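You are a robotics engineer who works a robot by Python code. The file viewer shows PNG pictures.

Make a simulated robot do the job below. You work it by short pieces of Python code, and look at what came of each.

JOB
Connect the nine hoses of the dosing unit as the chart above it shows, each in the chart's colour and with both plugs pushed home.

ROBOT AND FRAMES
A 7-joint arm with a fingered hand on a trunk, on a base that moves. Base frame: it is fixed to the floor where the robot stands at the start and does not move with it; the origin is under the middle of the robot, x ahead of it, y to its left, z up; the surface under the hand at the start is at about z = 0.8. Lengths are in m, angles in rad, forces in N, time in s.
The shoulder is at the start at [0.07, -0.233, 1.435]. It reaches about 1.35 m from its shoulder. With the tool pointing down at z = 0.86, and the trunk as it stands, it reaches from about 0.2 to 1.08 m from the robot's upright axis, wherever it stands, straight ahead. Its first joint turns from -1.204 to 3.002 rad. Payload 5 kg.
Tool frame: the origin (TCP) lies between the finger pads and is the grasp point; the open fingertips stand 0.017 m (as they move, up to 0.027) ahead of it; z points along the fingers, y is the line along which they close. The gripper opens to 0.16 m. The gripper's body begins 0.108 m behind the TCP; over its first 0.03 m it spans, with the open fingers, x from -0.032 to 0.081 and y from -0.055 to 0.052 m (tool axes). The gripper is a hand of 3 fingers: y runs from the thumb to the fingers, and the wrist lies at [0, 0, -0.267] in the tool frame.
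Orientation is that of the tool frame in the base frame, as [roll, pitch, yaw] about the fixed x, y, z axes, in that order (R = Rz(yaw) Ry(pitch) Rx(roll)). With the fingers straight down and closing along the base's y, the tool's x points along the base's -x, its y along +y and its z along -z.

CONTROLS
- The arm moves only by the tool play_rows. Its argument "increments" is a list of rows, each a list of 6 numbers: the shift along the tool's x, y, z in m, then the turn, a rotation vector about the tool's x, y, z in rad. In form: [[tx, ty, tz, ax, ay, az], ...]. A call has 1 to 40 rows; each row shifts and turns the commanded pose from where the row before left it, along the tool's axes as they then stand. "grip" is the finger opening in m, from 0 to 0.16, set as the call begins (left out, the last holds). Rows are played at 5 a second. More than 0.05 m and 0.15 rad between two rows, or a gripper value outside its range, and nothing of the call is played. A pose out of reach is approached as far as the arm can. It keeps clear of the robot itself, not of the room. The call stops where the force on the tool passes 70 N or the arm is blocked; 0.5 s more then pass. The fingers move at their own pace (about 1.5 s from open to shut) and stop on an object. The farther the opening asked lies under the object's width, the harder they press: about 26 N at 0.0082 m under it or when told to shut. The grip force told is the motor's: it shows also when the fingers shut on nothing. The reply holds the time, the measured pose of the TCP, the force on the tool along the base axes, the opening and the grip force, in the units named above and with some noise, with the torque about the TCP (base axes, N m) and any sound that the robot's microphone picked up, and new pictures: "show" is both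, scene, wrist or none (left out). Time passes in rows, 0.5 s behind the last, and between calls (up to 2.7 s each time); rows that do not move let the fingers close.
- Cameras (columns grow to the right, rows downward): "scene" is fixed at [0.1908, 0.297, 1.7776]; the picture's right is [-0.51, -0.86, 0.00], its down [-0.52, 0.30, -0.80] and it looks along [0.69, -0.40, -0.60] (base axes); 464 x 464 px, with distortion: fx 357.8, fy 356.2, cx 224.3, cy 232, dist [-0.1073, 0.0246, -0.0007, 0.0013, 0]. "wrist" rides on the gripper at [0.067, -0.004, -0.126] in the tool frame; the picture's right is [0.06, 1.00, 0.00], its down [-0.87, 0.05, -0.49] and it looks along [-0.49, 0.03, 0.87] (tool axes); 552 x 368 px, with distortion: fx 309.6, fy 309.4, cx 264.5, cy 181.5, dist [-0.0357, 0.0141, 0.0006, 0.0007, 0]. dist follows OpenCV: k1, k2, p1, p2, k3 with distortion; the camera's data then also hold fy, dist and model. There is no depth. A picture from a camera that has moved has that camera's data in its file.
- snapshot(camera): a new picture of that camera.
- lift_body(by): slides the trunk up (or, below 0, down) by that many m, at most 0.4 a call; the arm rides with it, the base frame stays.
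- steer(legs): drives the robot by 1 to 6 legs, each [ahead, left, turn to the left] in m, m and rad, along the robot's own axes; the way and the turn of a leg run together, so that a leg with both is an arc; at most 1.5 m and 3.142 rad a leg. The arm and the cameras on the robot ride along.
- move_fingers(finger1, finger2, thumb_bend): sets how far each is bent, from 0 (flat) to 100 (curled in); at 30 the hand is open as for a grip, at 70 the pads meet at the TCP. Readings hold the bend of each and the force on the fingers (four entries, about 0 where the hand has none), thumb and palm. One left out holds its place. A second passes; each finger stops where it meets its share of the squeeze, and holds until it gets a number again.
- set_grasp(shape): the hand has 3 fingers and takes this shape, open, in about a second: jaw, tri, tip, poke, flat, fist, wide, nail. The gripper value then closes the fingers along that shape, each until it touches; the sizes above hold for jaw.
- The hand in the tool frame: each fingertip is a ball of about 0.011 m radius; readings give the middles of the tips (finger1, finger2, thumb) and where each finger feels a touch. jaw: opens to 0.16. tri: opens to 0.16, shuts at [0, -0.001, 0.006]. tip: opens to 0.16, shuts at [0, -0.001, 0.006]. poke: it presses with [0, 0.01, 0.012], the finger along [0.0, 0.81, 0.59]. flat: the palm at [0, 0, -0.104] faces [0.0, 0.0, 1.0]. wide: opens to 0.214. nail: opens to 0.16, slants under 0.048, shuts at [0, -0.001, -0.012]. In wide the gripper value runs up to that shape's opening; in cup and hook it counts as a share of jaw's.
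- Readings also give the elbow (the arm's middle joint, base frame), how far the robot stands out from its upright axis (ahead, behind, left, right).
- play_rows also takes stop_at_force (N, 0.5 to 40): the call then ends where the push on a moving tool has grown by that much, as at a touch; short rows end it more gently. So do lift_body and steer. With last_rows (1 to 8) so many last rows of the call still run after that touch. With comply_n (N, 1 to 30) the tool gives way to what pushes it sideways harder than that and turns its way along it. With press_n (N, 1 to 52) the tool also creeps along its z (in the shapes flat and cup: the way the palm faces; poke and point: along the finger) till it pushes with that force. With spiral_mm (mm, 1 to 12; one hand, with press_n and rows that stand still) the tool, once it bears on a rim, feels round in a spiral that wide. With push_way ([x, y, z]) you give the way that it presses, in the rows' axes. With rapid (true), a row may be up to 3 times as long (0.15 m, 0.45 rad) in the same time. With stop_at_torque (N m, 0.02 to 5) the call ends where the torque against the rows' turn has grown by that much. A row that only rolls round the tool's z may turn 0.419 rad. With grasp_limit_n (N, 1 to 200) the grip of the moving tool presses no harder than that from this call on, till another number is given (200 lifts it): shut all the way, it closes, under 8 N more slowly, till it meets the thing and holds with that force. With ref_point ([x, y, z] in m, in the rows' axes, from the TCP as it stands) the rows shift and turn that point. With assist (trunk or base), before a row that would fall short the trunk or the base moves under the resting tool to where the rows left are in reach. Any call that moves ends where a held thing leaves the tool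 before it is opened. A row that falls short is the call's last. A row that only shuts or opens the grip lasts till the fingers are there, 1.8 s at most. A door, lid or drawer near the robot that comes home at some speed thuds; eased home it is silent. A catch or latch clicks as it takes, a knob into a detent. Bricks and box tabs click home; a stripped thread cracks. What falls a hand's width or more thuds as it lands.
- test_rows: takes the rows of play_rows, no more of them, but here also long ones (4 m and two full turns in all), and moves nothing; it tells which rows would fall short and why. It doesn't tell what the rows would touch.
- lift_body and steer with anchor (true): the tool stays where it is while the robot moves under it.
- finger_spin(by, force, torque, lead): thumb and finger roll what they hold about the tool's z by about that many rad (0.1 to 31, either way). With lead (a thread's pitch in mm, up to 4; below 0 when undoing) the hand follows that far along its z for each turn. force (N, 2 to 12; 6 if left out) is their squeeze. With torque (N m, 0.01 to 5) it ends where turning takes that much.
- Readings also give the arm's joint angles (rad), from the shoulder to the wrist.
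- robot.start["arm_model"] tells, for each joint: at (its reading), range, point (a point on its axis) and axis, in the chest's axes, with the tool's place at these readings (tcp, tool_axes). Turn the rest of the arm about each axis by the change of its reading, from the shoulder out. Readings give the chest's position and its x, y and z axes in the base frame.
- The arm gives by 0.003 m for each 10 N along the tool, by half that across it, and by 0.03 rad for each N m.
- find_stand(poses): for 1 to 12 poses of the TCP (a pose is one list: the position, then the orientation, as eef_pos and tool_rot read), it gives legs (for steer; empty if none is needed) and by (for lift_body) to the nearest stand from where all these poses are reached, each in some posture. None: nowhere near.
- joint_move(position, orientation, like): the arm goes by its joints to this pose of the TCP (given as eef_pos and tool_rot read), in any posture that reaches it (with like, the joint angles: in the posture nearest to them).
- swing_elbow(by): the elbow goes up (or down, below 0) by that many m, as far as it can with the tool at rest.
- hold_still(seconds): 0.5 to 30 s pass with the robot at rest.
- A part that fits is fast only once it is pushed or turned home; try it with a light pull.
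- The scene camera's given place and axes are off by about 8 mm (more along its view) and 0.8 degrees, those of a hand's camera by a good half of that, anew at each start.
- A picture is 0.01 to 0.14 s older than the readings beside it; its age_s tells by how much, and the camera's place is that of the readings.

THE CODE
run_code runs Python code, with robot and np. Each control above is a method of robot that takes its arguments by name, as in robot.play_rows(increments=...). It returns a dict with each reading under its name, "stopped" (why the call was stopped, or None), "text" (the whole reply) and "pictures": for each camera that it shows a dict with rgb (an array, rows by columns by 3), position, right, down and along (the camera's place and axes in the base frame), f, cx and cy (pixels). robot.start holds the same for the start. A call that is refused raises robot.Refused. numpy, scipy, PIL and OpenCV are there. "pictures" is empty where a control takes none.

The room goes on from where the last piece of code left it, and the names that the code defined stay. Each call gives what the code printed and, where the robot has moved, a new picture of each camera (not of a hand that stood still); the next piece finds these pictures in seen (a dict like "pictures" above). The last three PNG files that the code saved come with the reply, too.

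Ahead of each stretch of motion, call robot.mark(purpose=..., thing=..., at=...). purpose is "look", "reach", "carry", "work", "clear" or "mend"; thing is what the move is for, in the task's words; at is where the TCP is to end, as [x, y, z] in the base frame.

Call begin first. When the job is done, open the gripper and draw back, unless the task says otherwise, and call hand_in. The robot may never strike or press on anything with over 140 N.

Request:
begin()

```text
The code runs in /workdir/runs/start0.
time: 0.0
eef_pos: [0.6849, -0.1131, 1.2854]
tool_rot: [3.139, -0.002, 3.141]
wrist_force: [-0.3, 0.2, -1.0]
moment: [0.0, -0.03, 0.01]
opening: 0.16
finger_force: 0.1
shape: jaw
bend: [30.0, 30.0, 30.0]
finger forces: [0.0, 0.0, 0.1, 0.0, 0.0, 0.0]
fingertips: [[0.0148, 0.0903, 0.0069], [-0.0148, 0.0893, 0.0066], [0.0003, -0.0919, 0.0053]]
joint angles: [2.086, 0.562, -1.796, 1.96, -1.461, 0.417, 1.37]
elbow: [0.5055, -0.5029, 1.6742]
trunk travel left (down, up): [-0.825, 0.115]
robot x, y, heading: [-0.0028, -0.0001, -0.001]
stands out: [0.742, 0.28, 0.28, 0.592]
chest position: [0.0059, -0.0048, 1.4338]
chest axes: [[1.0, 0.0, -0.0045], [0.0, 1.0, 0.0034], [0.0045, -0.0034, 1.0]]
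at 0 s; pictures: scene, wrist
```

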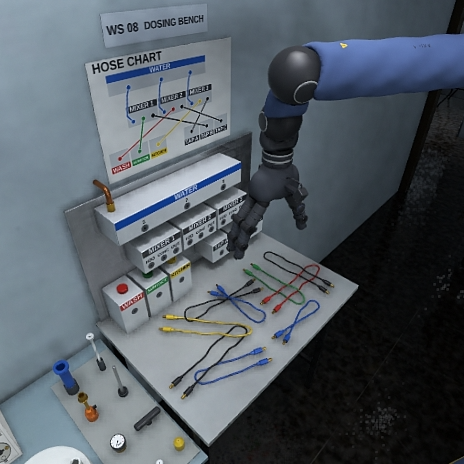

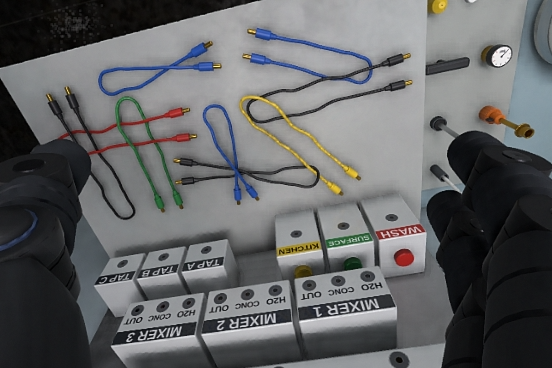

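```python
import cv2, numpy as np
from PIL import Image
print(robot.start.keys())
for k,v in robot.start.items():
    if k not in('pictures','text'): print(k,v)
for c,p in robot.start['pictures'].items():
    print(c,{k:v for k,v in p.items() if k!='rgb'})
S=robot.start['pictures']['scene']; W=robot.start['pictures']['wrist']
Image.fromarray(S['rgb']).resize((464*3,464*3),Image.LANCZOS).save('s.png')
Image.fromarray(W['rgb']).resize((552*3,368*3),Image.LANCZOS).save('w.png')
Image.fromarray(S['rgb'][30:200,75:245]).resize((170*7,170*7),Image.LANCZOS).save('c.png')
```

```text
dict_keys(['stopped', 'text', 'time', 'eef_pos', 'tool_rot', 'wrist_force', 'moment', 'opening', 'finger_force', 'shape', 'bend', 'finger forces', 'fingertips', 'joint angles', 'elbow', 'trunk travel left (down, up)', 'robot x, y, heading', 'stands out', 'chest position', 'chest axes', 'pictures', 'arm_model'])
stopped None
time 0.0
eef_pos [0.6849, -0.1131, 1.2854]
tool_rot [3.139, -0.002, 3.141]
wrist_force [-0.3, 0.2, -1.0]
moment [0.0, -0.03, 0.01]
opening 0.16
finger_force 0.1
shape jaw
bend [30.0, 30.0, 30.0]
finger forces [0.0, 0.0, 0.1, 0.0, 0.0, 0.0]
fingertips [[0.0148, 0.0903, 0.0069], [-0.0148, 0.0893, 0.0066], [0.0003, -0.0919, 0.0053]]
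joint angles [2.086, 0.562, -1.796, 1.96, -1.461, 0.417, 1.37]
elbow [0.5055, -0.5029, 1.6742]
trunk travel left (down, up) [-0.825, 0.115]
robot x, y, heading [-0.0028, -0.0001, -0.001]
stands out [0.742, 0.28, 0.28, 0.592]
chest position [0.0059, -0.0048, 1.4338]
chest axes [[1.0, 0.0, -0.0045], [0.0, 1.0, 0.0034], [0.0045, -0.0034, 1.0]]
arm_model {'at': [2.08567, 0.56217, -1.79612, 1.95931, -1.46136, 0.41713, 1.37078], 'range': [[-1.15192, 2.96706], [-0.40143, 2.56563], [-2.56563, 2.56563], [0.03491, 2.51327], [-1.46608, 1.46608], [-2.00713, 2.00713], [-3.00197, 3.00197]], 'point': [[0.0636, -0.1405, 0.0013], [0.0636, -0.2284, 0.0016], [0.1873, -0.318, 0.0726], [0.4973, -0.4958, 0.2407], [0.6335, -0.0933, 0.2125], [0.6716, -0.1014, 0.1267], [0.672, -0.1017, 0.0717]], 'axis': [[0.0, -1.0, 0.0034], [0.4963, -0.0029, -0.8682], [0.7346, -0.5316, 0.4217], [-0.3804, 0.1921, 0.9047], [0.8927, -0.1794, 0.4134], [0.1987, 0.98, -0.0037], [0.0081, -0.0054, -1.0]], 'slides': [False, False, False, False, False, False, False], 'tcp': [0.6737, -0.1028, -0.14], 'tool_axes': [[-1.0, 0.0001, -0.0081], [0.0001, 1.0, -0.0054], [0.0081, -0.0054, -1.0]]}
scene {'position': array([0.1908, 0.297 , 1.7776]), 'right': array([-0.506 , -0.8626,  0.    ]), 'down': array([-0.5176,  0.3036, -0.8   ]), 'along': array([ 0.69  , -0.4048, -0.6   ]), 'f': 357.8, 'cx': 224.3, 'cy': 232.0, 'fy': 356.2, 'dist': array([-0.1073,  0.0246, -0.0007,  0.0013,  0.    ]), 'model': 'radial', 'age_s': 0.059}
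wrist {'position': array([ 0.6203, -0.1163,  1.4134]), 'right': array([-0.062 ,  0.9981,  0.002 ]), 'down': array([0.8702, 0.053 , 0.49  ]), 'along': array([ 0.4889,  0.0321, -0.8717]), 'f': 309.6, 'cx': 264.5, 'cy': 181.5, 'fy': 309.4, 'dist': array([-0.0357,  0.0141,  0.0006,  0.0007,  0.    ]), 'model': 'radial', 'age_s': 0.04}
at 0 s; pictures: s.png, w.png, c.png
```

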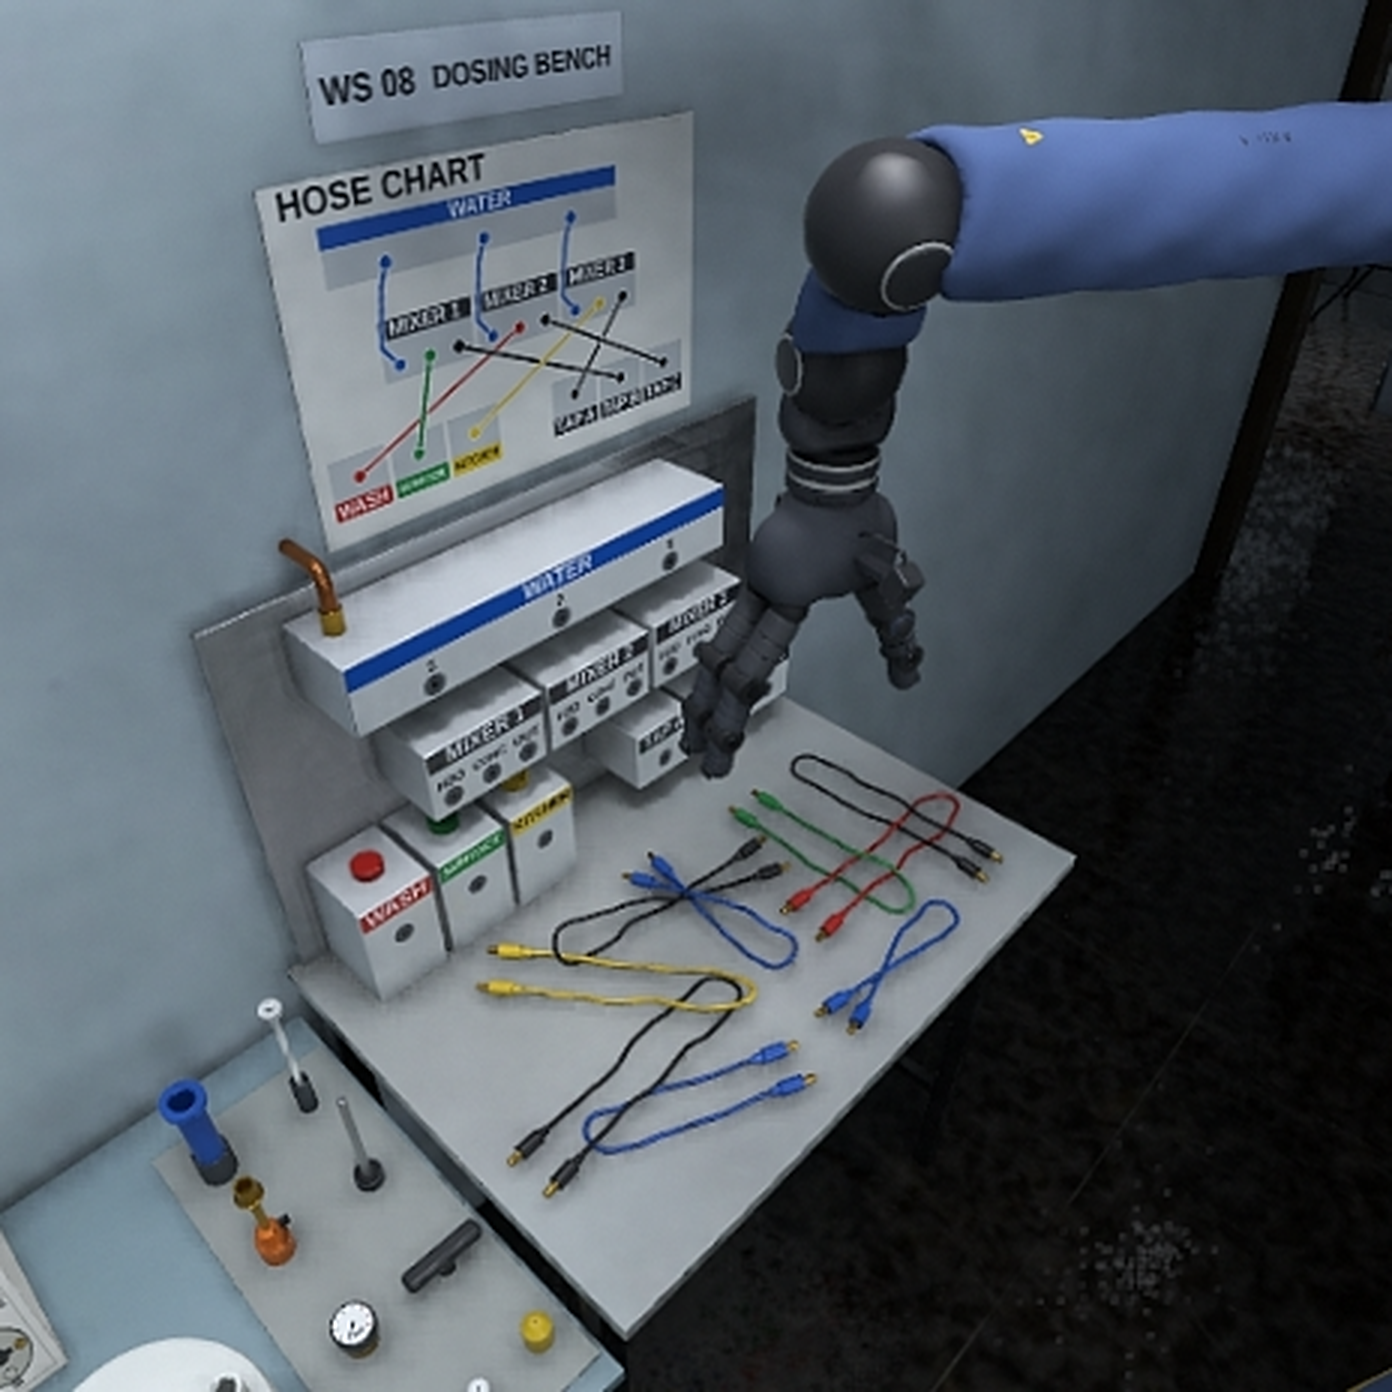

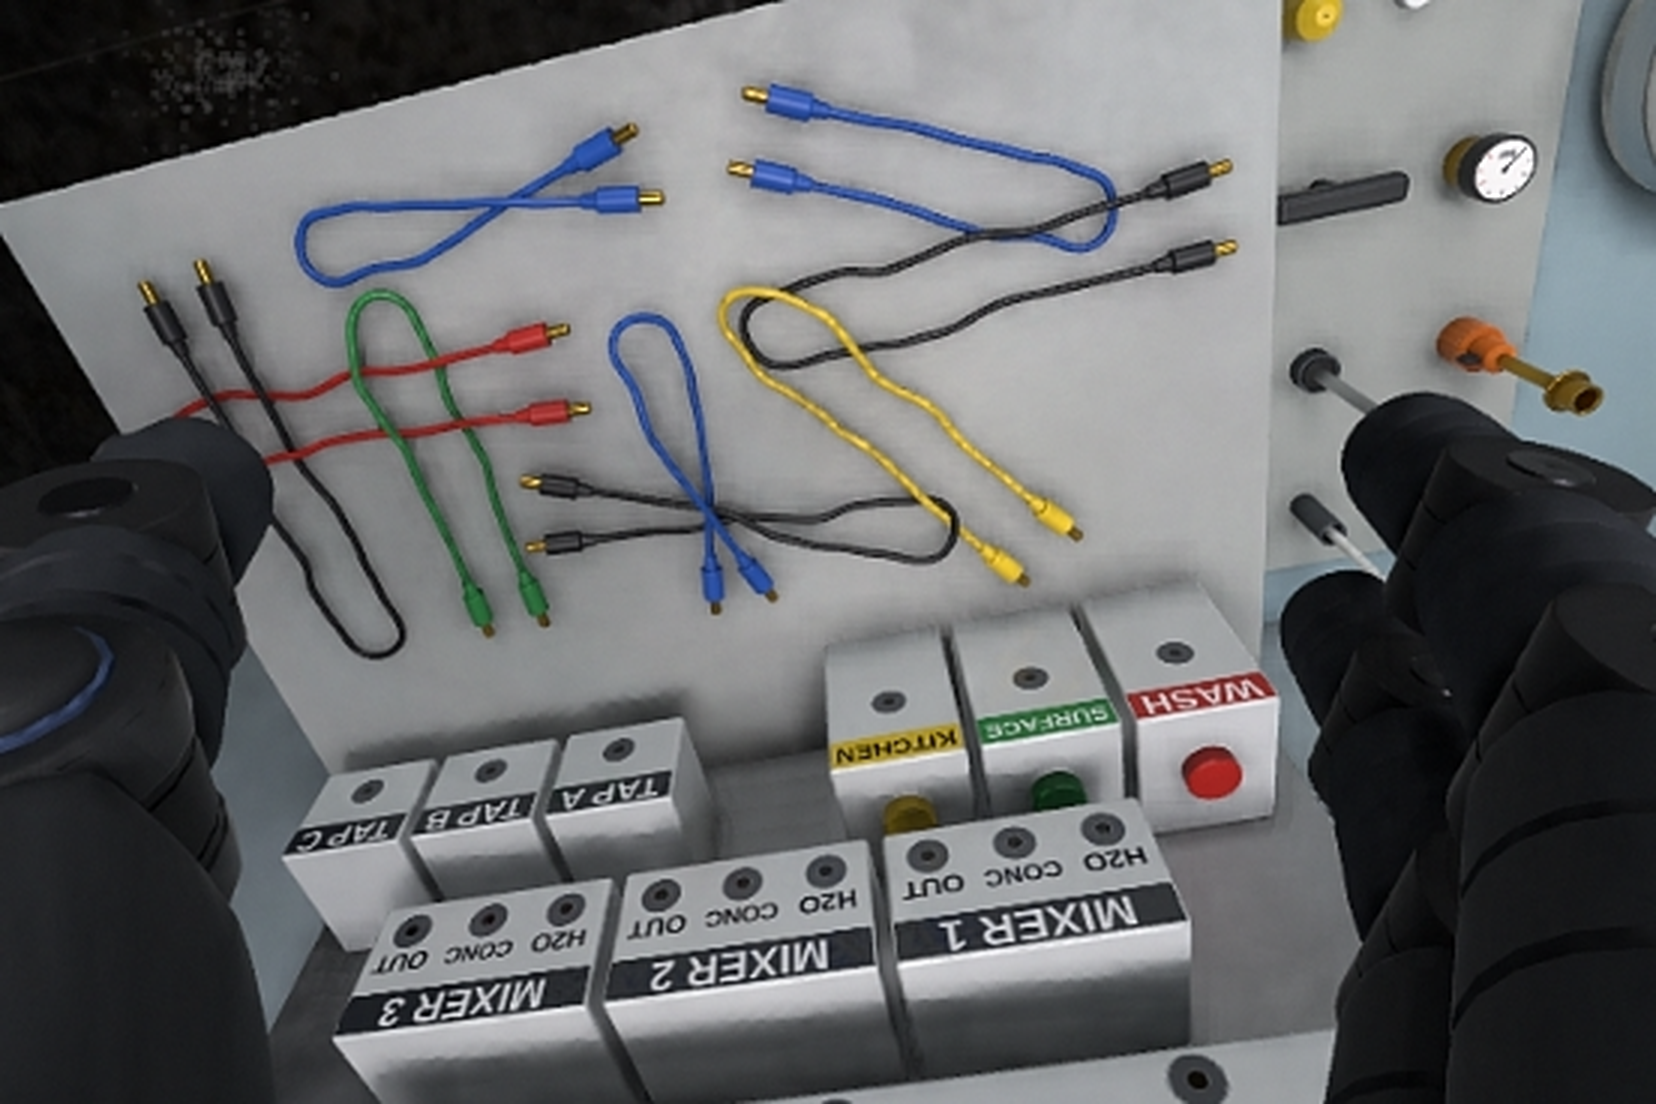

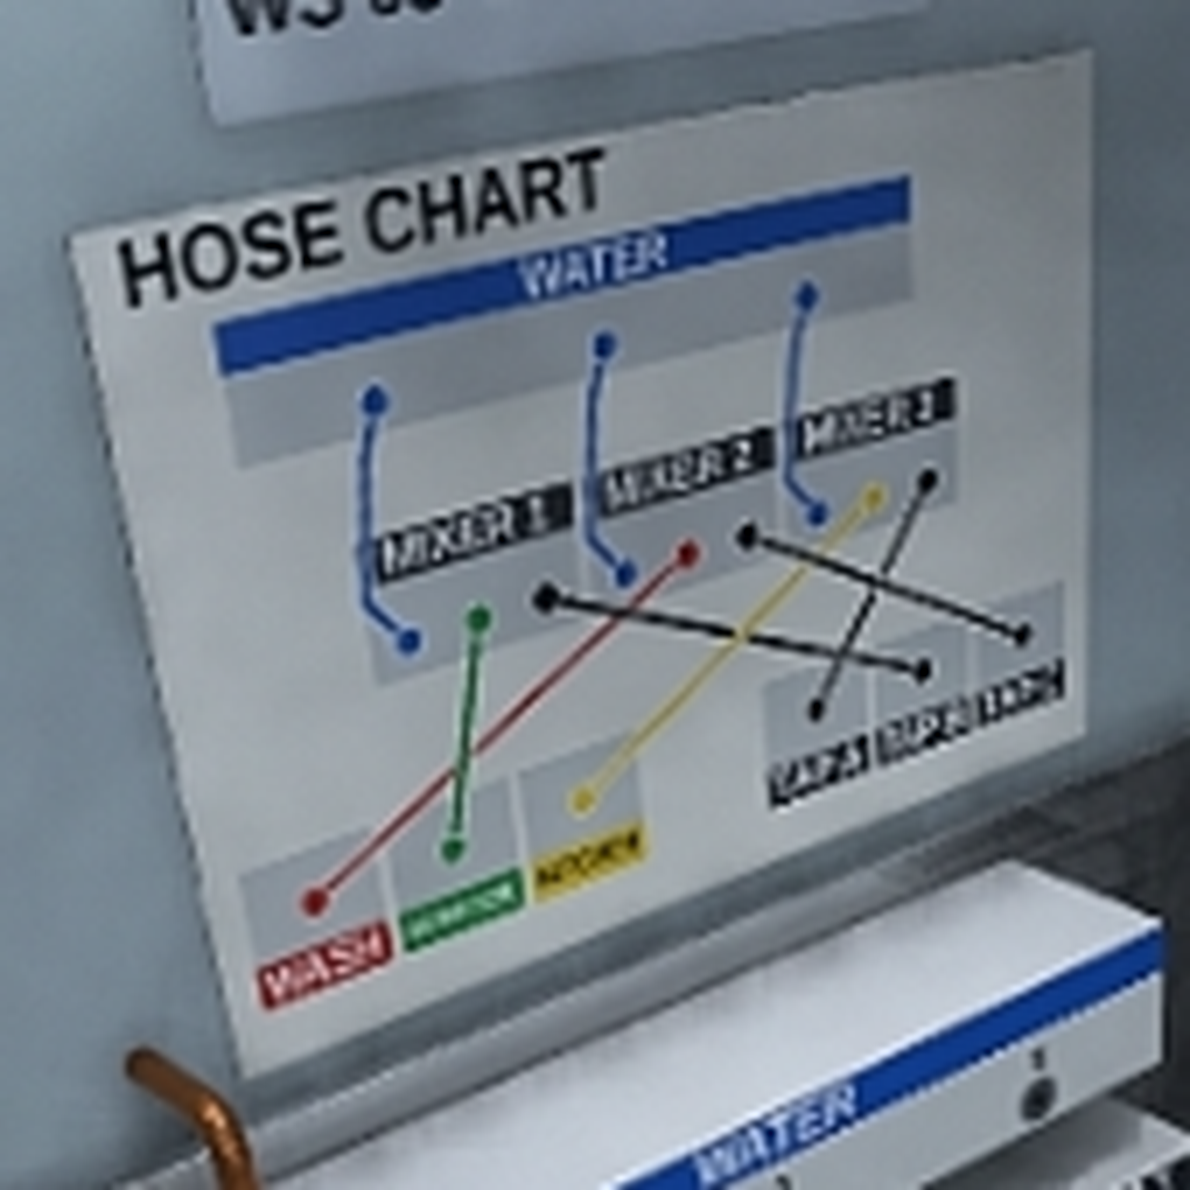

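```python
from scipy.spatial.transform import Rotation as Rot
def avg(cam,n=8):
    ps=[robot.snapshot(camera=cam)['pictures'][cam] for i in range(n)]
    p=dict(ps[-1]); p['rgb']=np.clip(np.mean([q['rgb'].astype(float) for q in ps],0)+.5,0,255).astype(np.uint8)
    p['all']=[q['rgb'] for q in ps]
    return p
r=robot.snapshot(camera='scene'); print(r.keys()); print(r['text'])
S0=avg('scene'); W0=avg('wrist')
print({k:v for k,v in W0.items() if k not in('rgb','all')})
def crop(p,x0,y0,x1,y1,s,name,grid=10):
    im=p['rgb'] if isinstance(p,dict) else p
    c=cv2.resize(im[y0:y1,x0:x1],None,fx=s,fy=s,interpolation=cv2.INTER_CUBIC)
    c=np.ascontiguousarray(c)
    if grid:
        for x in range((x0//grid+1)*grid,x1,grid):
            X=int((x-x0+.5)*s); cv2.line(c,(X,0),(X,8),(255,0,255),1)
            if x%(2*grid)==0: cv2.putText(c,str(x),(X-14,22),cv2.FONT_HERSHEY_SIMPLEX,.45,(255,0,255),1)
        for y in range((y0//grid+1)*grid,y1,grid):
            Y=int((y-y0+.5)*s); cv2.line(c,(0,Y),(8,Y),(255,0,255),1)
            if y%(2*grid)==0: cv2.putText(c,str(y),(10,Y+5),cv2.FONT_HERSHEY_SIMPLEX,.45,(255,0,255),1)
    if name: Image.fromarray(c).save(name)
    return c
crop(S0,90,140,270,340,7,'a.png')
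crop(S0,150,240,350,410,7,'b.png')
crop(W0,90,190,440,368,4,'c.png')
```

```text
dict_keys(['stopped', 'text', 'taken', 'pictures'])
taken
{'position': array([ 0.6203, -0.1163,  1.4134]), 'right': array([-0.062 ,  0.9981,  0.002 ]), 'down': array([0.8702, 0.053 , 0.49  ]), 'along': array([ 0.4889,  0.0321, -0.8717]), 'f': 309.6, 'cx': 264.5, 'cy': 181.5, 'fy': 309.4, 'dist': array([-0.0357,  0.0141,  0.0006,  0.0007,  0.    ]), 'model': 'radial', 'age_s': 0.04}
at 0 s; pictures: a.png, b.png, c.png
```

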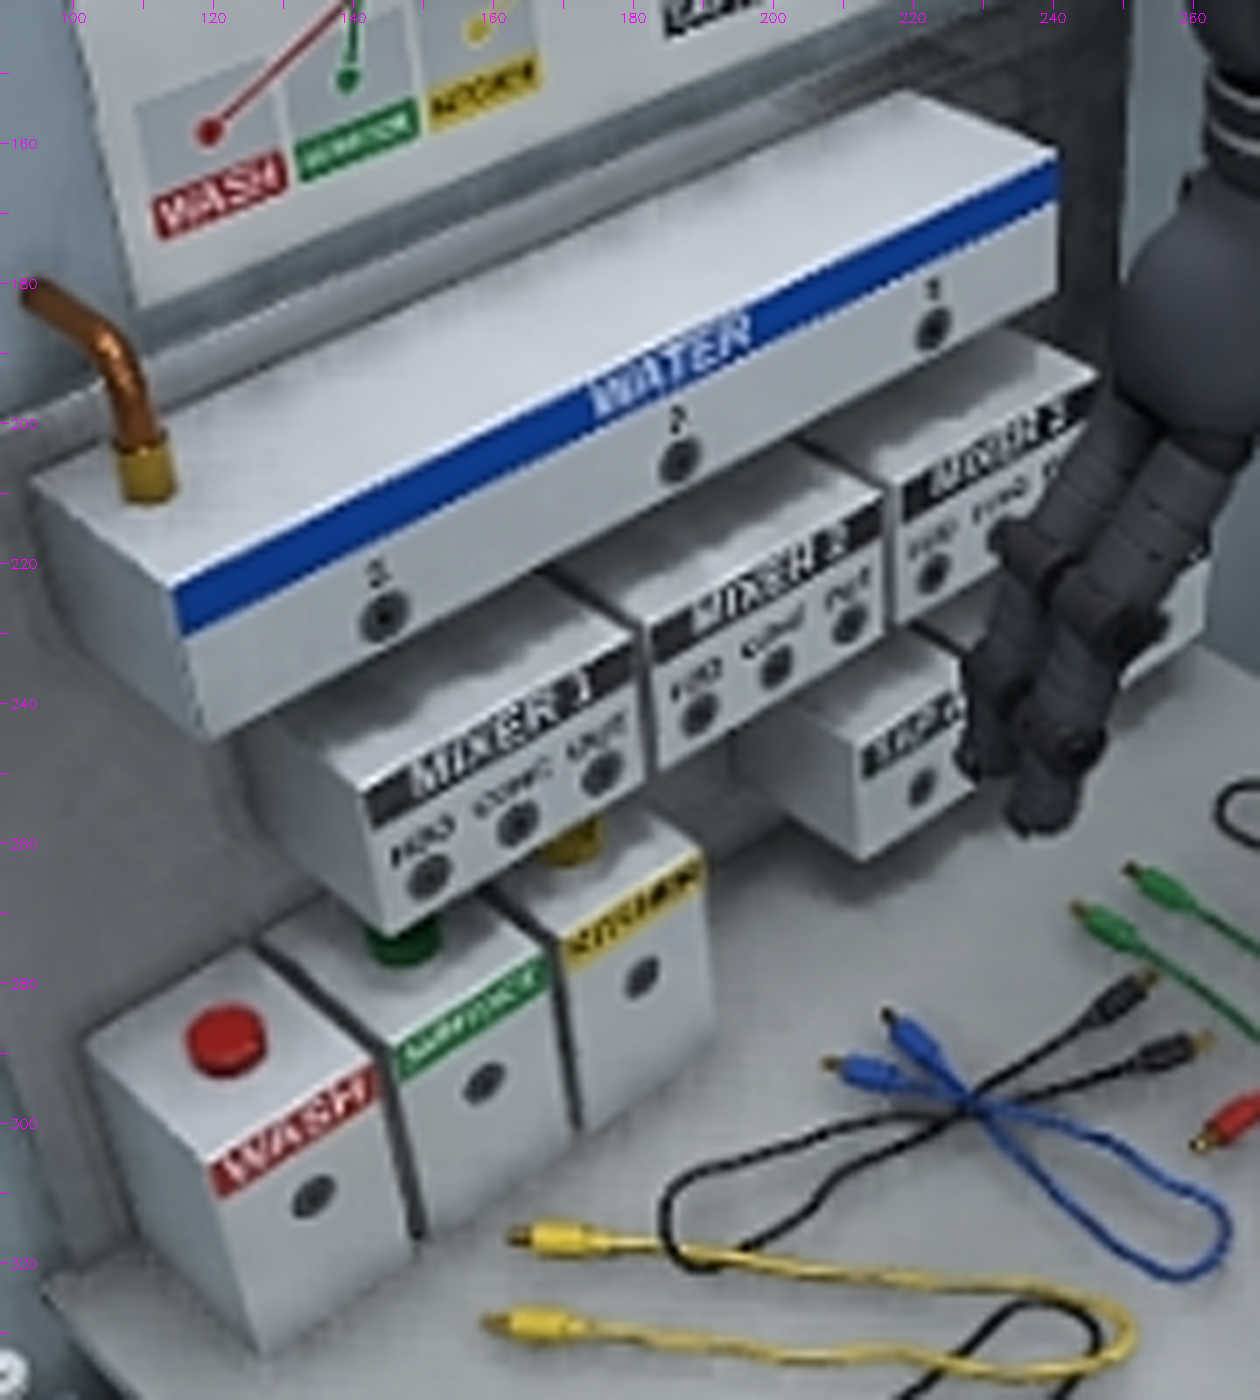

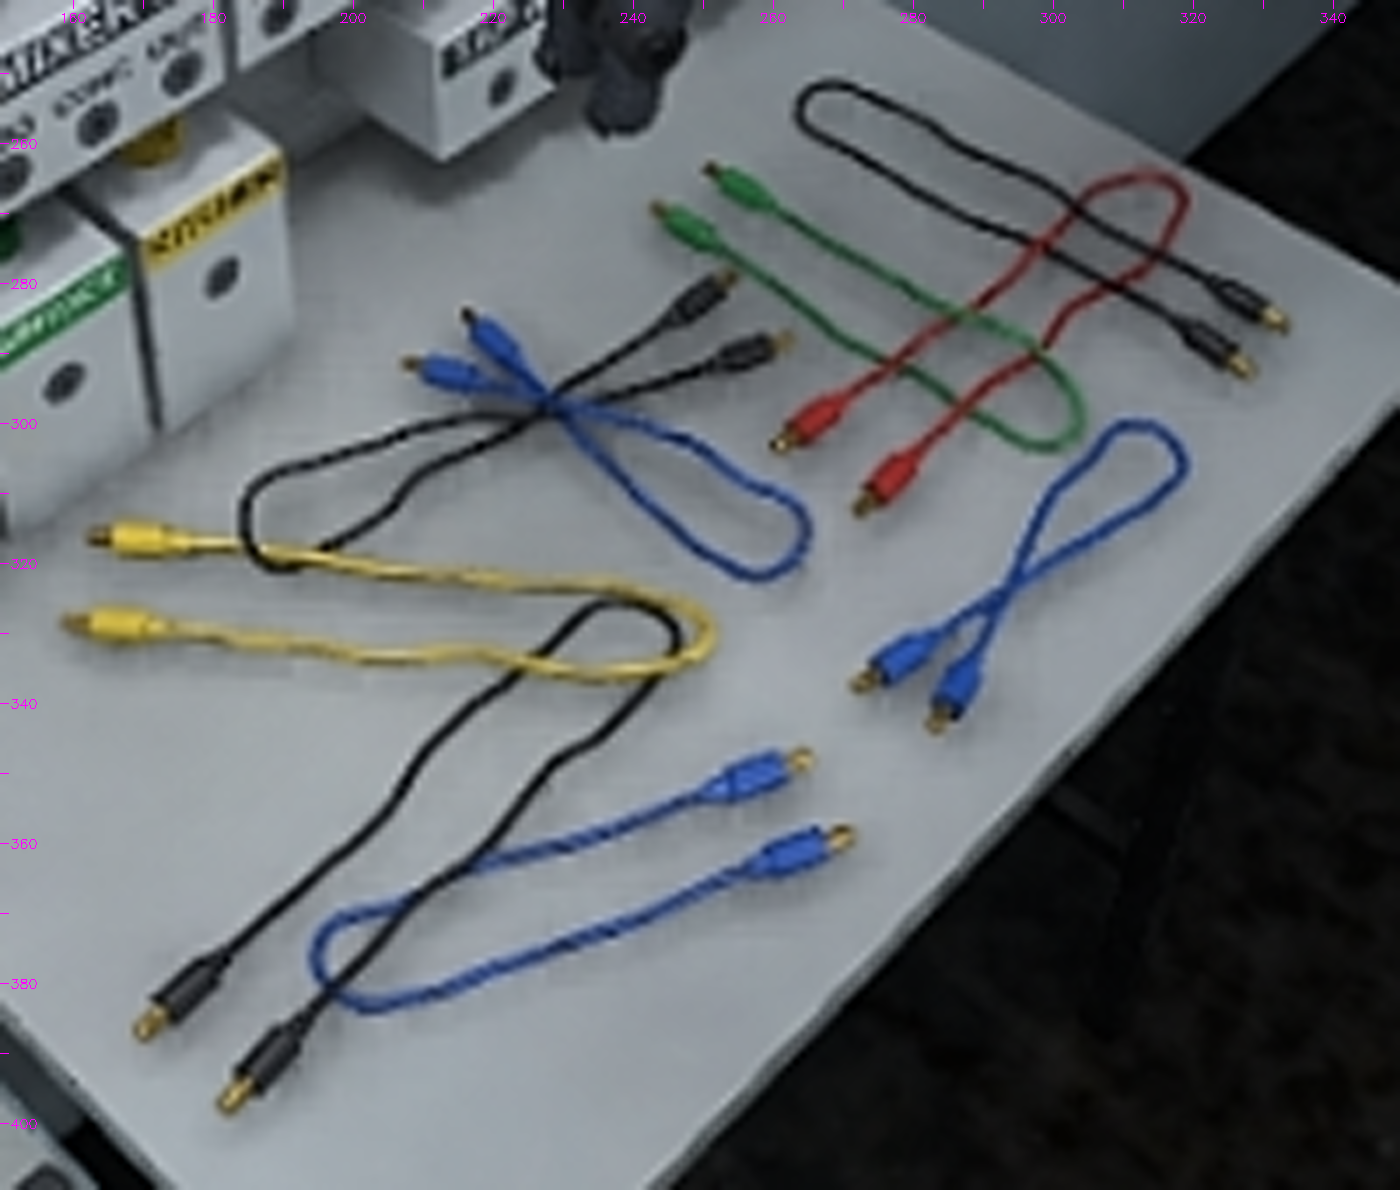

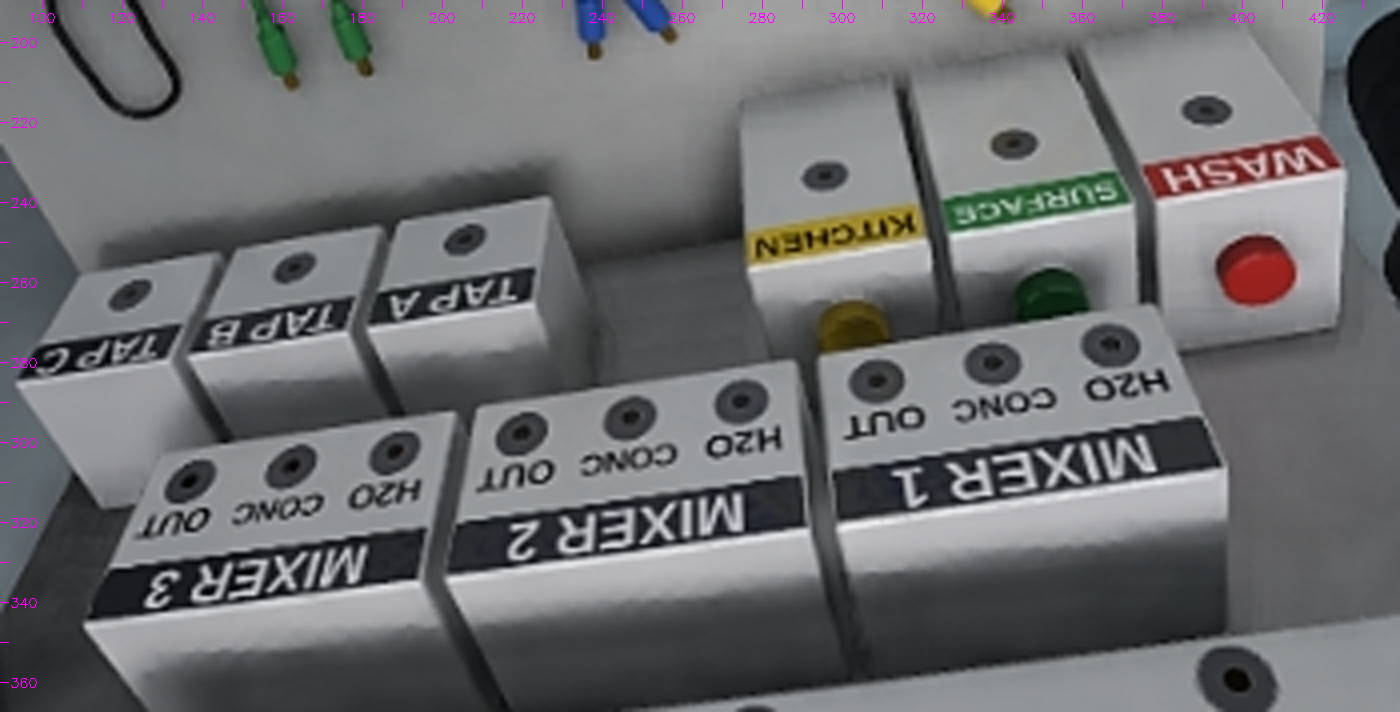

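```python
from scipy.optimize import least_squares
def camR(p): 
    M=np.stack([p['right'],p['down'],p['along']],1); U,_,V=np.linalg.svd(M); return U@V
def Kof(p): return np.array([[p['f'],0,p['cx']],[0,p['fy'],p['cy']],[0,0,1.]])
def proj_raw(p,R,t,X):
    X=np.atleast_2d(X); c=(X-t)@R; x=c[:,0]/c[:,2]; y=c[:,1]/c[:,2]
    k1,k2,p1,p2,k3=p['dist']; r2=x*x+y*y; f=1+k1*r2+k2*r2*r2+k3*r2**3
    xd=x*f+2*p1*x*y+p2*(r2+2*x*x); yd=y*f+p1*(r2+2*y*y)+2*p2*x*y
    return np.stack([p['f']*xd+p['cx'],p['fy']*yd+p['cy']],1)
CAL={'scene':np.zeros(6),'wrist':np.zeros(6)}
def kind(p): return 'scene' if p['f']>340 else 'wrist'
def pose(p,cal=None):
    d=(cal or CAL)[kind(p)]; R=camR(p)
    return R@Rot.from_rotvec(d[3:]).as_matrix(), p['position']+R@d[:3]
def proj(p,X,cal=None):
    R,t=pose(p,cal); return proj_raw(p,R,t,X)
def ray(p,uv,cal=None):
    R,t=pose(p,cal)
    n=cv2.undistortPointsIter(np.array(uv,float).reshape(-1,1,2),Kof(p),p['dist'],None,None,(3,50,1e-9)).reshape(-1,2)
    d=np.c_[n,np.ones(len(n))]@R.T; return t,d/np.linalg.norm(d,axis=1,keepdims=True)
def onz(p,uv,z):
    t,d=ray(p,uv); return (t+d*((z-t[2])/d[:,2])[:,None]).squeeze()
def tri(obs):
    A=np.zeros((3,3));b=np.zeros(3)
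    for p,uv in obs:
        t,d=ray(p,uv); d=d[0]; M=np.eye(3)-np.outer(d,d); A+=M;b+=M@t
    X=np.linalg.solve(A,b); return X,[np.round(proj(p,X)[0]-uv,1) for p,uv in obs]
def disc(p,uv,r):
    g=p['rgb'].astype(float).mean(2); u,v=uv
    for it in range(4):
        yy,xx=np.mgrid[0:g.shape[0],0:g.shape[1]]; rr=np.hypot(xx-u,yy-v)
        ring=(rr>r)&(rr<r+1.5); bg=np.percentile(g[ring],65)
        m=rr<=r; lo=np.percentile(g[rr<r*.55],65)
        w=np.clip((bg-g)/(bg-lo),0,1)*m; w[w<.15]=0
        u=(w*xx).sum()/w.sum(); v=(w*yy).sum()/w.sum()
    return np.array([u,v])
sp={'W1':(384,617),'W2':(678,462),'W3':(933,328),'M1H':(428,877),'M1C':(517,824),'M1O':(602,773),'M2H':(699,714),'M2C':(776,667),'M2O':(849,624),'M3H':(932,574),'TA':(922,788),'WASH':(313,1197),'SURF':(484,1082),'KIT':(642,977)}
sp={k:disc(S0,(90+v[0]/7-.5,140+v[1]/7-.5),4.2) for k,v in sp.items()}
wp={'W1':(1238,680),'M1H':(1110,345),'M1C':(993,363),'M1O':(877,381),'M2H':(741,401),'M2C':(630,417),'M2O':(521,433),'M3H':(395,452),'M3C':(291,467),'M3O':(190,481),'TA':(465,239),'TB':(294,267),'TC':(130,294),'WASH':(1207,110),'SURF':(1013,144),'KIT':(825,175)}
wp={k:(disc(W0,(90+v[0]/4-.5,190+v[1]/4-.5),7.5) if k!='W1' else np.array([90+v[0]/4-.5,190+v[1]/4-.5])) for k,v in wp.items()}
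for k in wp:
    if k in sp: X,e=tri([(S0,sp[k]),(W0,wp[k])]); print(k,X.round(4),e,sp[k].round(1),wp[k].round(1))
crop(W0,30,10,290,230,5,'a.png');crop(W0,220,10,440,210,6,'b.png')
```

```text
W1 [1.0029 0.0815 1.1837] [array([0.1, 0.4]), array([0. , 1.1])] [144.5 227.8] [399.  359.5]
M1H [1.002  0.0809 1.0427] [array([0.3, 0.7]), array([0.2, 1.5])] [150.8 264.6] [367.2 276. ]
M1C [1.0156 0.0333 1.0425] [array([0.3, 0.7]), array([0.1, 1.5])] [163.4 257. ] [337.8 280.5]
M1O [ 1.0295 -0.0142  1.0423] [array([0.3, 0.8]), array([0.1, 1.7])] [175.4 249.7] [308.8 284.9]
M2H [ 1.0449 -0.0713  1.0433] [array([0.3, 0.9]), array([0. , 1.9])] [189.3 241.3] [274.9 290.1]
M2C [ 1.0585 -0.119   1.0436] [array([0.4, 1. ]), array([-0.1,  2.1])] [200.2 234.5] [247.  294.2]
M2O [ 1.0703 -0.1663  1.0448] [array([0.3, 1. ]), array([-0.2,  2.2])] [210.8 228.2] [219.9 298.1]
M3H [ 1.0873 -0.2232  1.045 ] [array([0.3, 1.1]), array([-0.3,  2.5])] [222.6 220.8] [188.2 303. ]
TA [ 1.0745 -0.2109  0.9159] [array([0.5, 0.8]), array([0.3, 1.7])] [221.3 252. ] [205.8 249.1]
WASH [0.9758 0.1655 0.9048] [array([0.4, 0.7]), array([0.3, 1.2])] [134.3 310.5] [391.2 217.2]
SURF [1.0022 0.0708 0.9055] [array([0.4, 0.6]), array([0.3, 1.3])] [158.8 294.2] [343.  225.6]
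KIT [ 1.0285 -0.024   0.9062] [array([0.5, 0.7]), array([0.3, 1.4])] [181.3 279.2] [295.8 233.6]
at 0 s; pictures: a.png, b.png
```

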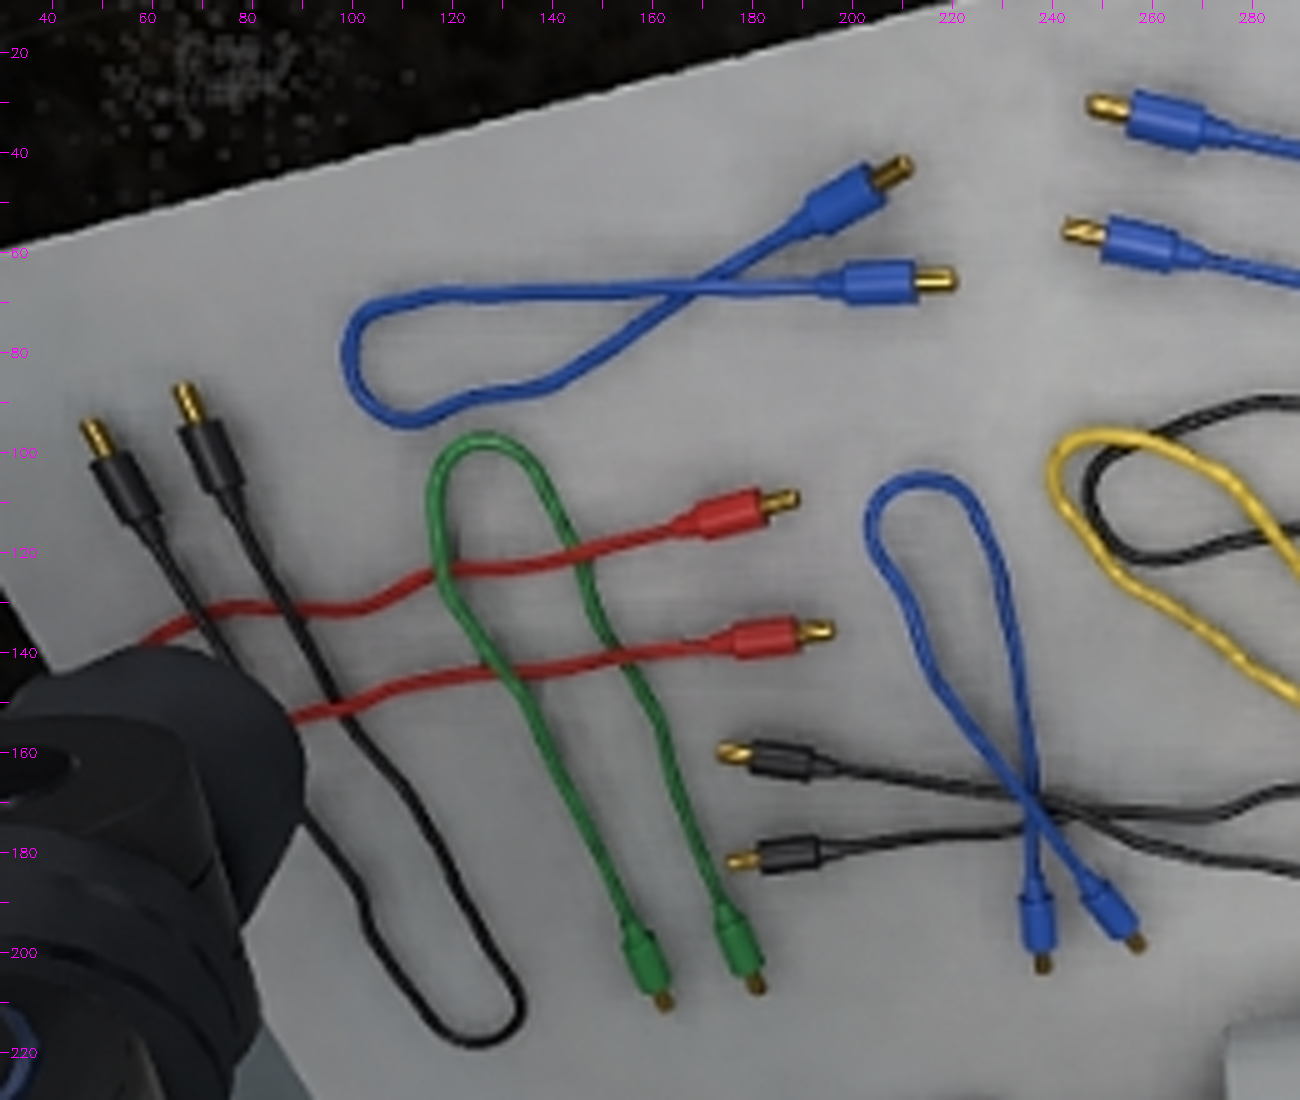

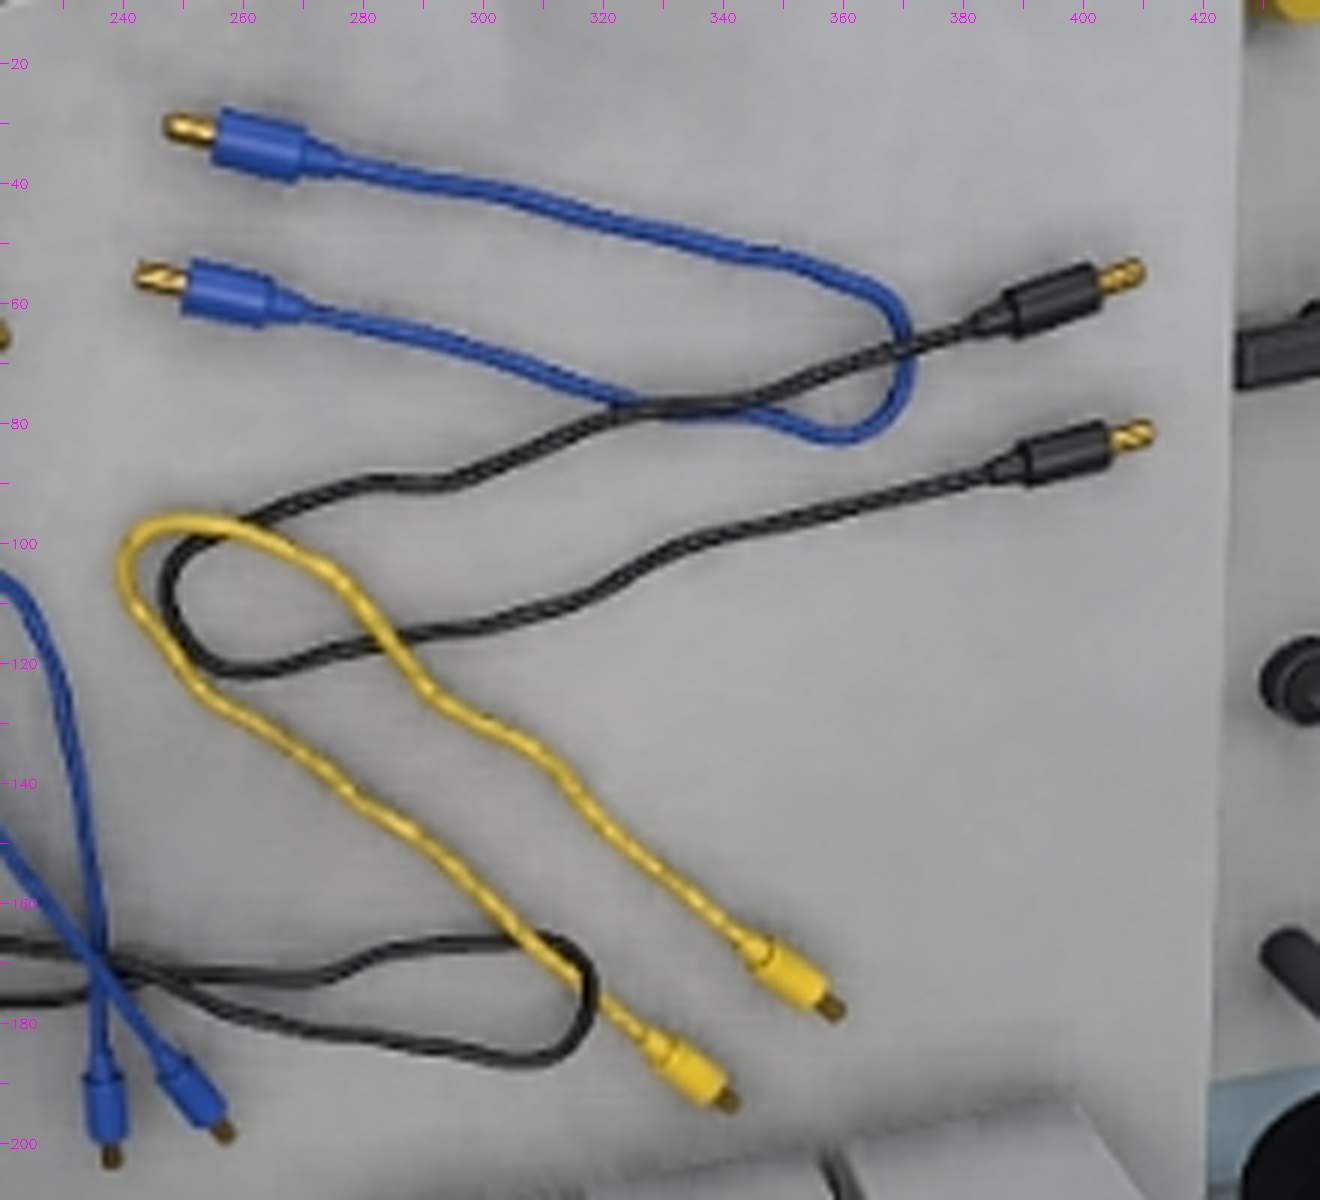

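```python
A=lambda x,y:np.array([30+x/5-.5,10+y/5-.5]); B=lambda x,y:np.array([220+x/6-.5,10+y/6-.5]); Sb=lambda x,y:np.array([150+x/7-.5,240+y/7-.5])
pw={'B1a':[A(912,164),A(876,184),A(812,217)],'B1b':[A(958,279),A(916,281),A(843,284)],
'K1a':[A(91,421),A(106,457),A(143,520)],'K1b':[A(183,383),A(196,423),A(225,487)],
'Ra':[A(799,497),A(760,505),A(696,520)],'Rb':[A(835,629),A(797,634),A(735,641)],
'K2a':[A(718,752),A(751,756),A(812,764)],'K2b':[A(727,862),A(760,859),A(819,853)],
'Ga':[A(667,1008),A(657,987),A(637,935)],'Gb':[A(759,993),A(749,972),A(729,922)],
'B2a':[A(1043,972),A(1041,952),A(1036,900)],'B2b':[A(1141,950),A(1128,932),A(1097,890)],
'B3a':[B(163,125),B(216,134),B(302,154)],'B3b':[B(134,274),B(186,283),B(270,301)],
'K3a':[B(1144,269),B(1098,284),B(1010,313)],'K3b':[B(1155,432),B(1110,443),B(1022,465)],
'Ya':[B(843,1016),B(818,996),B(762,955)],'Yb':[B(738,1107),B(716,1088),B(665,1050)]}
ps={'B1a':Sb(957,692),'B1b':Sb(898,661),'K1a':Sb(1242,301),'K1b':Sb(1209,346),'Ra':Sb(888,480),'Rb':Sb(813,418),'K2a':Sb(750,352),'K2b':Sb(700,300),'Ga':Sb(742,190),'Gb':Sb(688,228),'B2a':Sb(493,339),'B2b':Sb(449,373),'B3a':Sb(797,852),'B3b':Sb(755,776),'K3a':Sb(268,1061),'K3b':Sb(184,990),'Ya':Sb(120,626),'Yb':Sb(141,540)}
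for k in pw:
    X,e=tri([(S0,ps[k]),(W0,(pw[k][1]+pw[k][2])/2)])
    P=onz(W0,pw[k],X[2]); d=P[0]-P[2]
    print(k,X.round(4),e,'yaw',np.degrees(np.arctan2(d[1],d[0])).round(0),'pin',np.linalg.norm(P[0]-P[1]).round(4),'body',np.linalg.norm(P[1]-P[2]).round(4))
hose={'B1':[A(*q) for q in [(812,217),(700,285),(550,385),(470,397),(410,421),(365,400),(349,355),(365,310),(440,293),(843,284)]],
'B2':[A(*q) for q in [(1036,900),(1030,770),(1003,570),(970,495),(925,479),(882,495),(873,530),(900,585),(935,680),(1097,890)]],
'B3':[B(*q) for q in [(302,154),(500,192),(800,263),(880,292),(905,350),(890,412),(840,438),(770,415),(660,410),(450,343),(270,301)]],
'G':[A(*q) for q in [(637,935),(520,690),(450,590),(434,500),(450,455),(485,440),(525,455),(570,540),(600,625),(655,715),(680,810),(729,922)]],
'Y':[B(*q) for q in [(762,955),(610,830),(545,755),(435,695),(335,575),(250,530),(180,522),(135,540),(128,595),(210,700),(420,835),(665,1050)]],
'K3':[B(*q) for q in [(1010,313),(750,402),(620,412),(450,482),(370,485),(200,542),(168,600),(195,655),(250,672),(560,605),(690,543),(1022,465)]],
'K2':[A(812,764),B(100,965),B(250,1020),B(530,1060),B(575,1040),B(592,990),B(570,950),B(520,938),B(400,950),B(320,977),B(150,975),A(819,853)]}
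for k,v in hose.items():
    P=onz(W0,v,0.805); print(k,np.linalg.norm(np.diff(P,axis=0),axis=1).sum().round(3))
for nm,(u,v) in {'corner near right':(1076,858),'near left':(627,1338),'back left':(289,972)}.items(): print(nm,onz(S0,(u/3-.5,v/3-.5),0.8))
```

```text
B1a [ 0.6902 -0.2261  0.8304] [array([0.5, 0.1]), array([0.7, 0.6])] yaw 119.0 pin 0.0146 body 0.0259
B1b [ 0.7177 -0.214   0.8303] [array([0.7, 0.1]), array([0.9, 0.9])] yaw 96.0 pin 0.0151 body 0.0264
K1a [ 0.8025 -0.4993  0.846 ] [array([-0.1,  0. ]), array([-0.2, -0. ])] yaw -165.0 pin 0.0134 body 0.0249
K1b [ 0.7893 -0.4655  0.842 ] [array([ 0.1, -0. ]), array([0.1, 0.1])] yaw -170.0 pin 0.0146 body 0.0244
Ra [ 0.8045 -0.273   0.8357] [array([0.7, 0.1]), array([1., 1.])] yaw 106.0 pin 0.0156 body 0.026
Rb [ 0.8516 -0.2602  0.8432] [array([0.6, 0.2]), array([0.7, 0.8])] yaw 100.0 pin 0.0153 body 0.0249
K2a [ 0.9034 -0.2571  0.8457] [array([0.5, 0.2]), array([0.5, 0.7])] yaw -95.0 pin 0.0134 body 0.0248
K2b [ 0.9499 -0.2573  0.8429] [array([0.4, 0.3]), array([0.5, 0.7])] yaw -80.0 pin 0.0143 body 0.0256
Ga [ 1.0044 -0.3214  0.8481] [array([0.6, 0.3]), array([0.6, 1. ])] yaw 14.0 pin 0.0115 body 0.0274
Gb [ 0.9976 -0.2818  0.8437] [array([0.6, 0.4]), array([0.6, 1.1])] yaw 16.0 pin 0.0116 body 0.0264
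B2a [ 0.9822 -0.1514  0.8389] [array([0.6, 0.5]), array([0.5, 1.2])] yaw 6.0 pin 0.0106 body 0.0267
B2b [ 0.9718 -0.1195  0.84  ] [array([0.6, 0.5]), array([0.5, 1.2])] yaw 35.0 pin 0.0109 body 0.0249
B3a [ 0.6581 -0.1148  0.8315] [array([0.6, 0.1]), array([0.7, 0.9])] yaw -97.0 pin 0.0152 body 0.0251
B3b [ 0.6989 -0.1213  0.8316] [array([0.7, 0.2]), array([0.8, 1. ])] yaw -97.0 pin 0.0154 body 0.0252
K3a [0.685  0.1237 0.8305] [array([0.7, 0.4]), array([0.6, 1.2])] yaw 112.0 pin 0.0135 body 0.0261
K3b [0.73   0.1397 0.8304] [array([0.8, 0.6]), array([0.6, 1.4])] yaw 108.0 pin 0.0137 body 0.0269
Ya [0.9143 0.0885 0.8322] [array([0.5, 0.5]), array([0.3, 1. ])] yaw 56.0 pin 0.013 body 0.0276
Yb [0.9543 0.0595 0.8342] [array([0.6, 0.6]), array([0.4, 1.3])] yaw 54.0 pin 0.0122 body 0.0259
B1 0.422
B2 0.434
B3 0.427
G 0.491
Y 0.569
K3 0.588
K2 0.6
corner near right [ 0.75726362 -0.63193076  0.8       ]
near left [0.53805517 0.14120588 0.8       ]
back left [1.08344883 0.28731907 0.8       ]
at 0 s; pictures: none, as the robot has not moved
```

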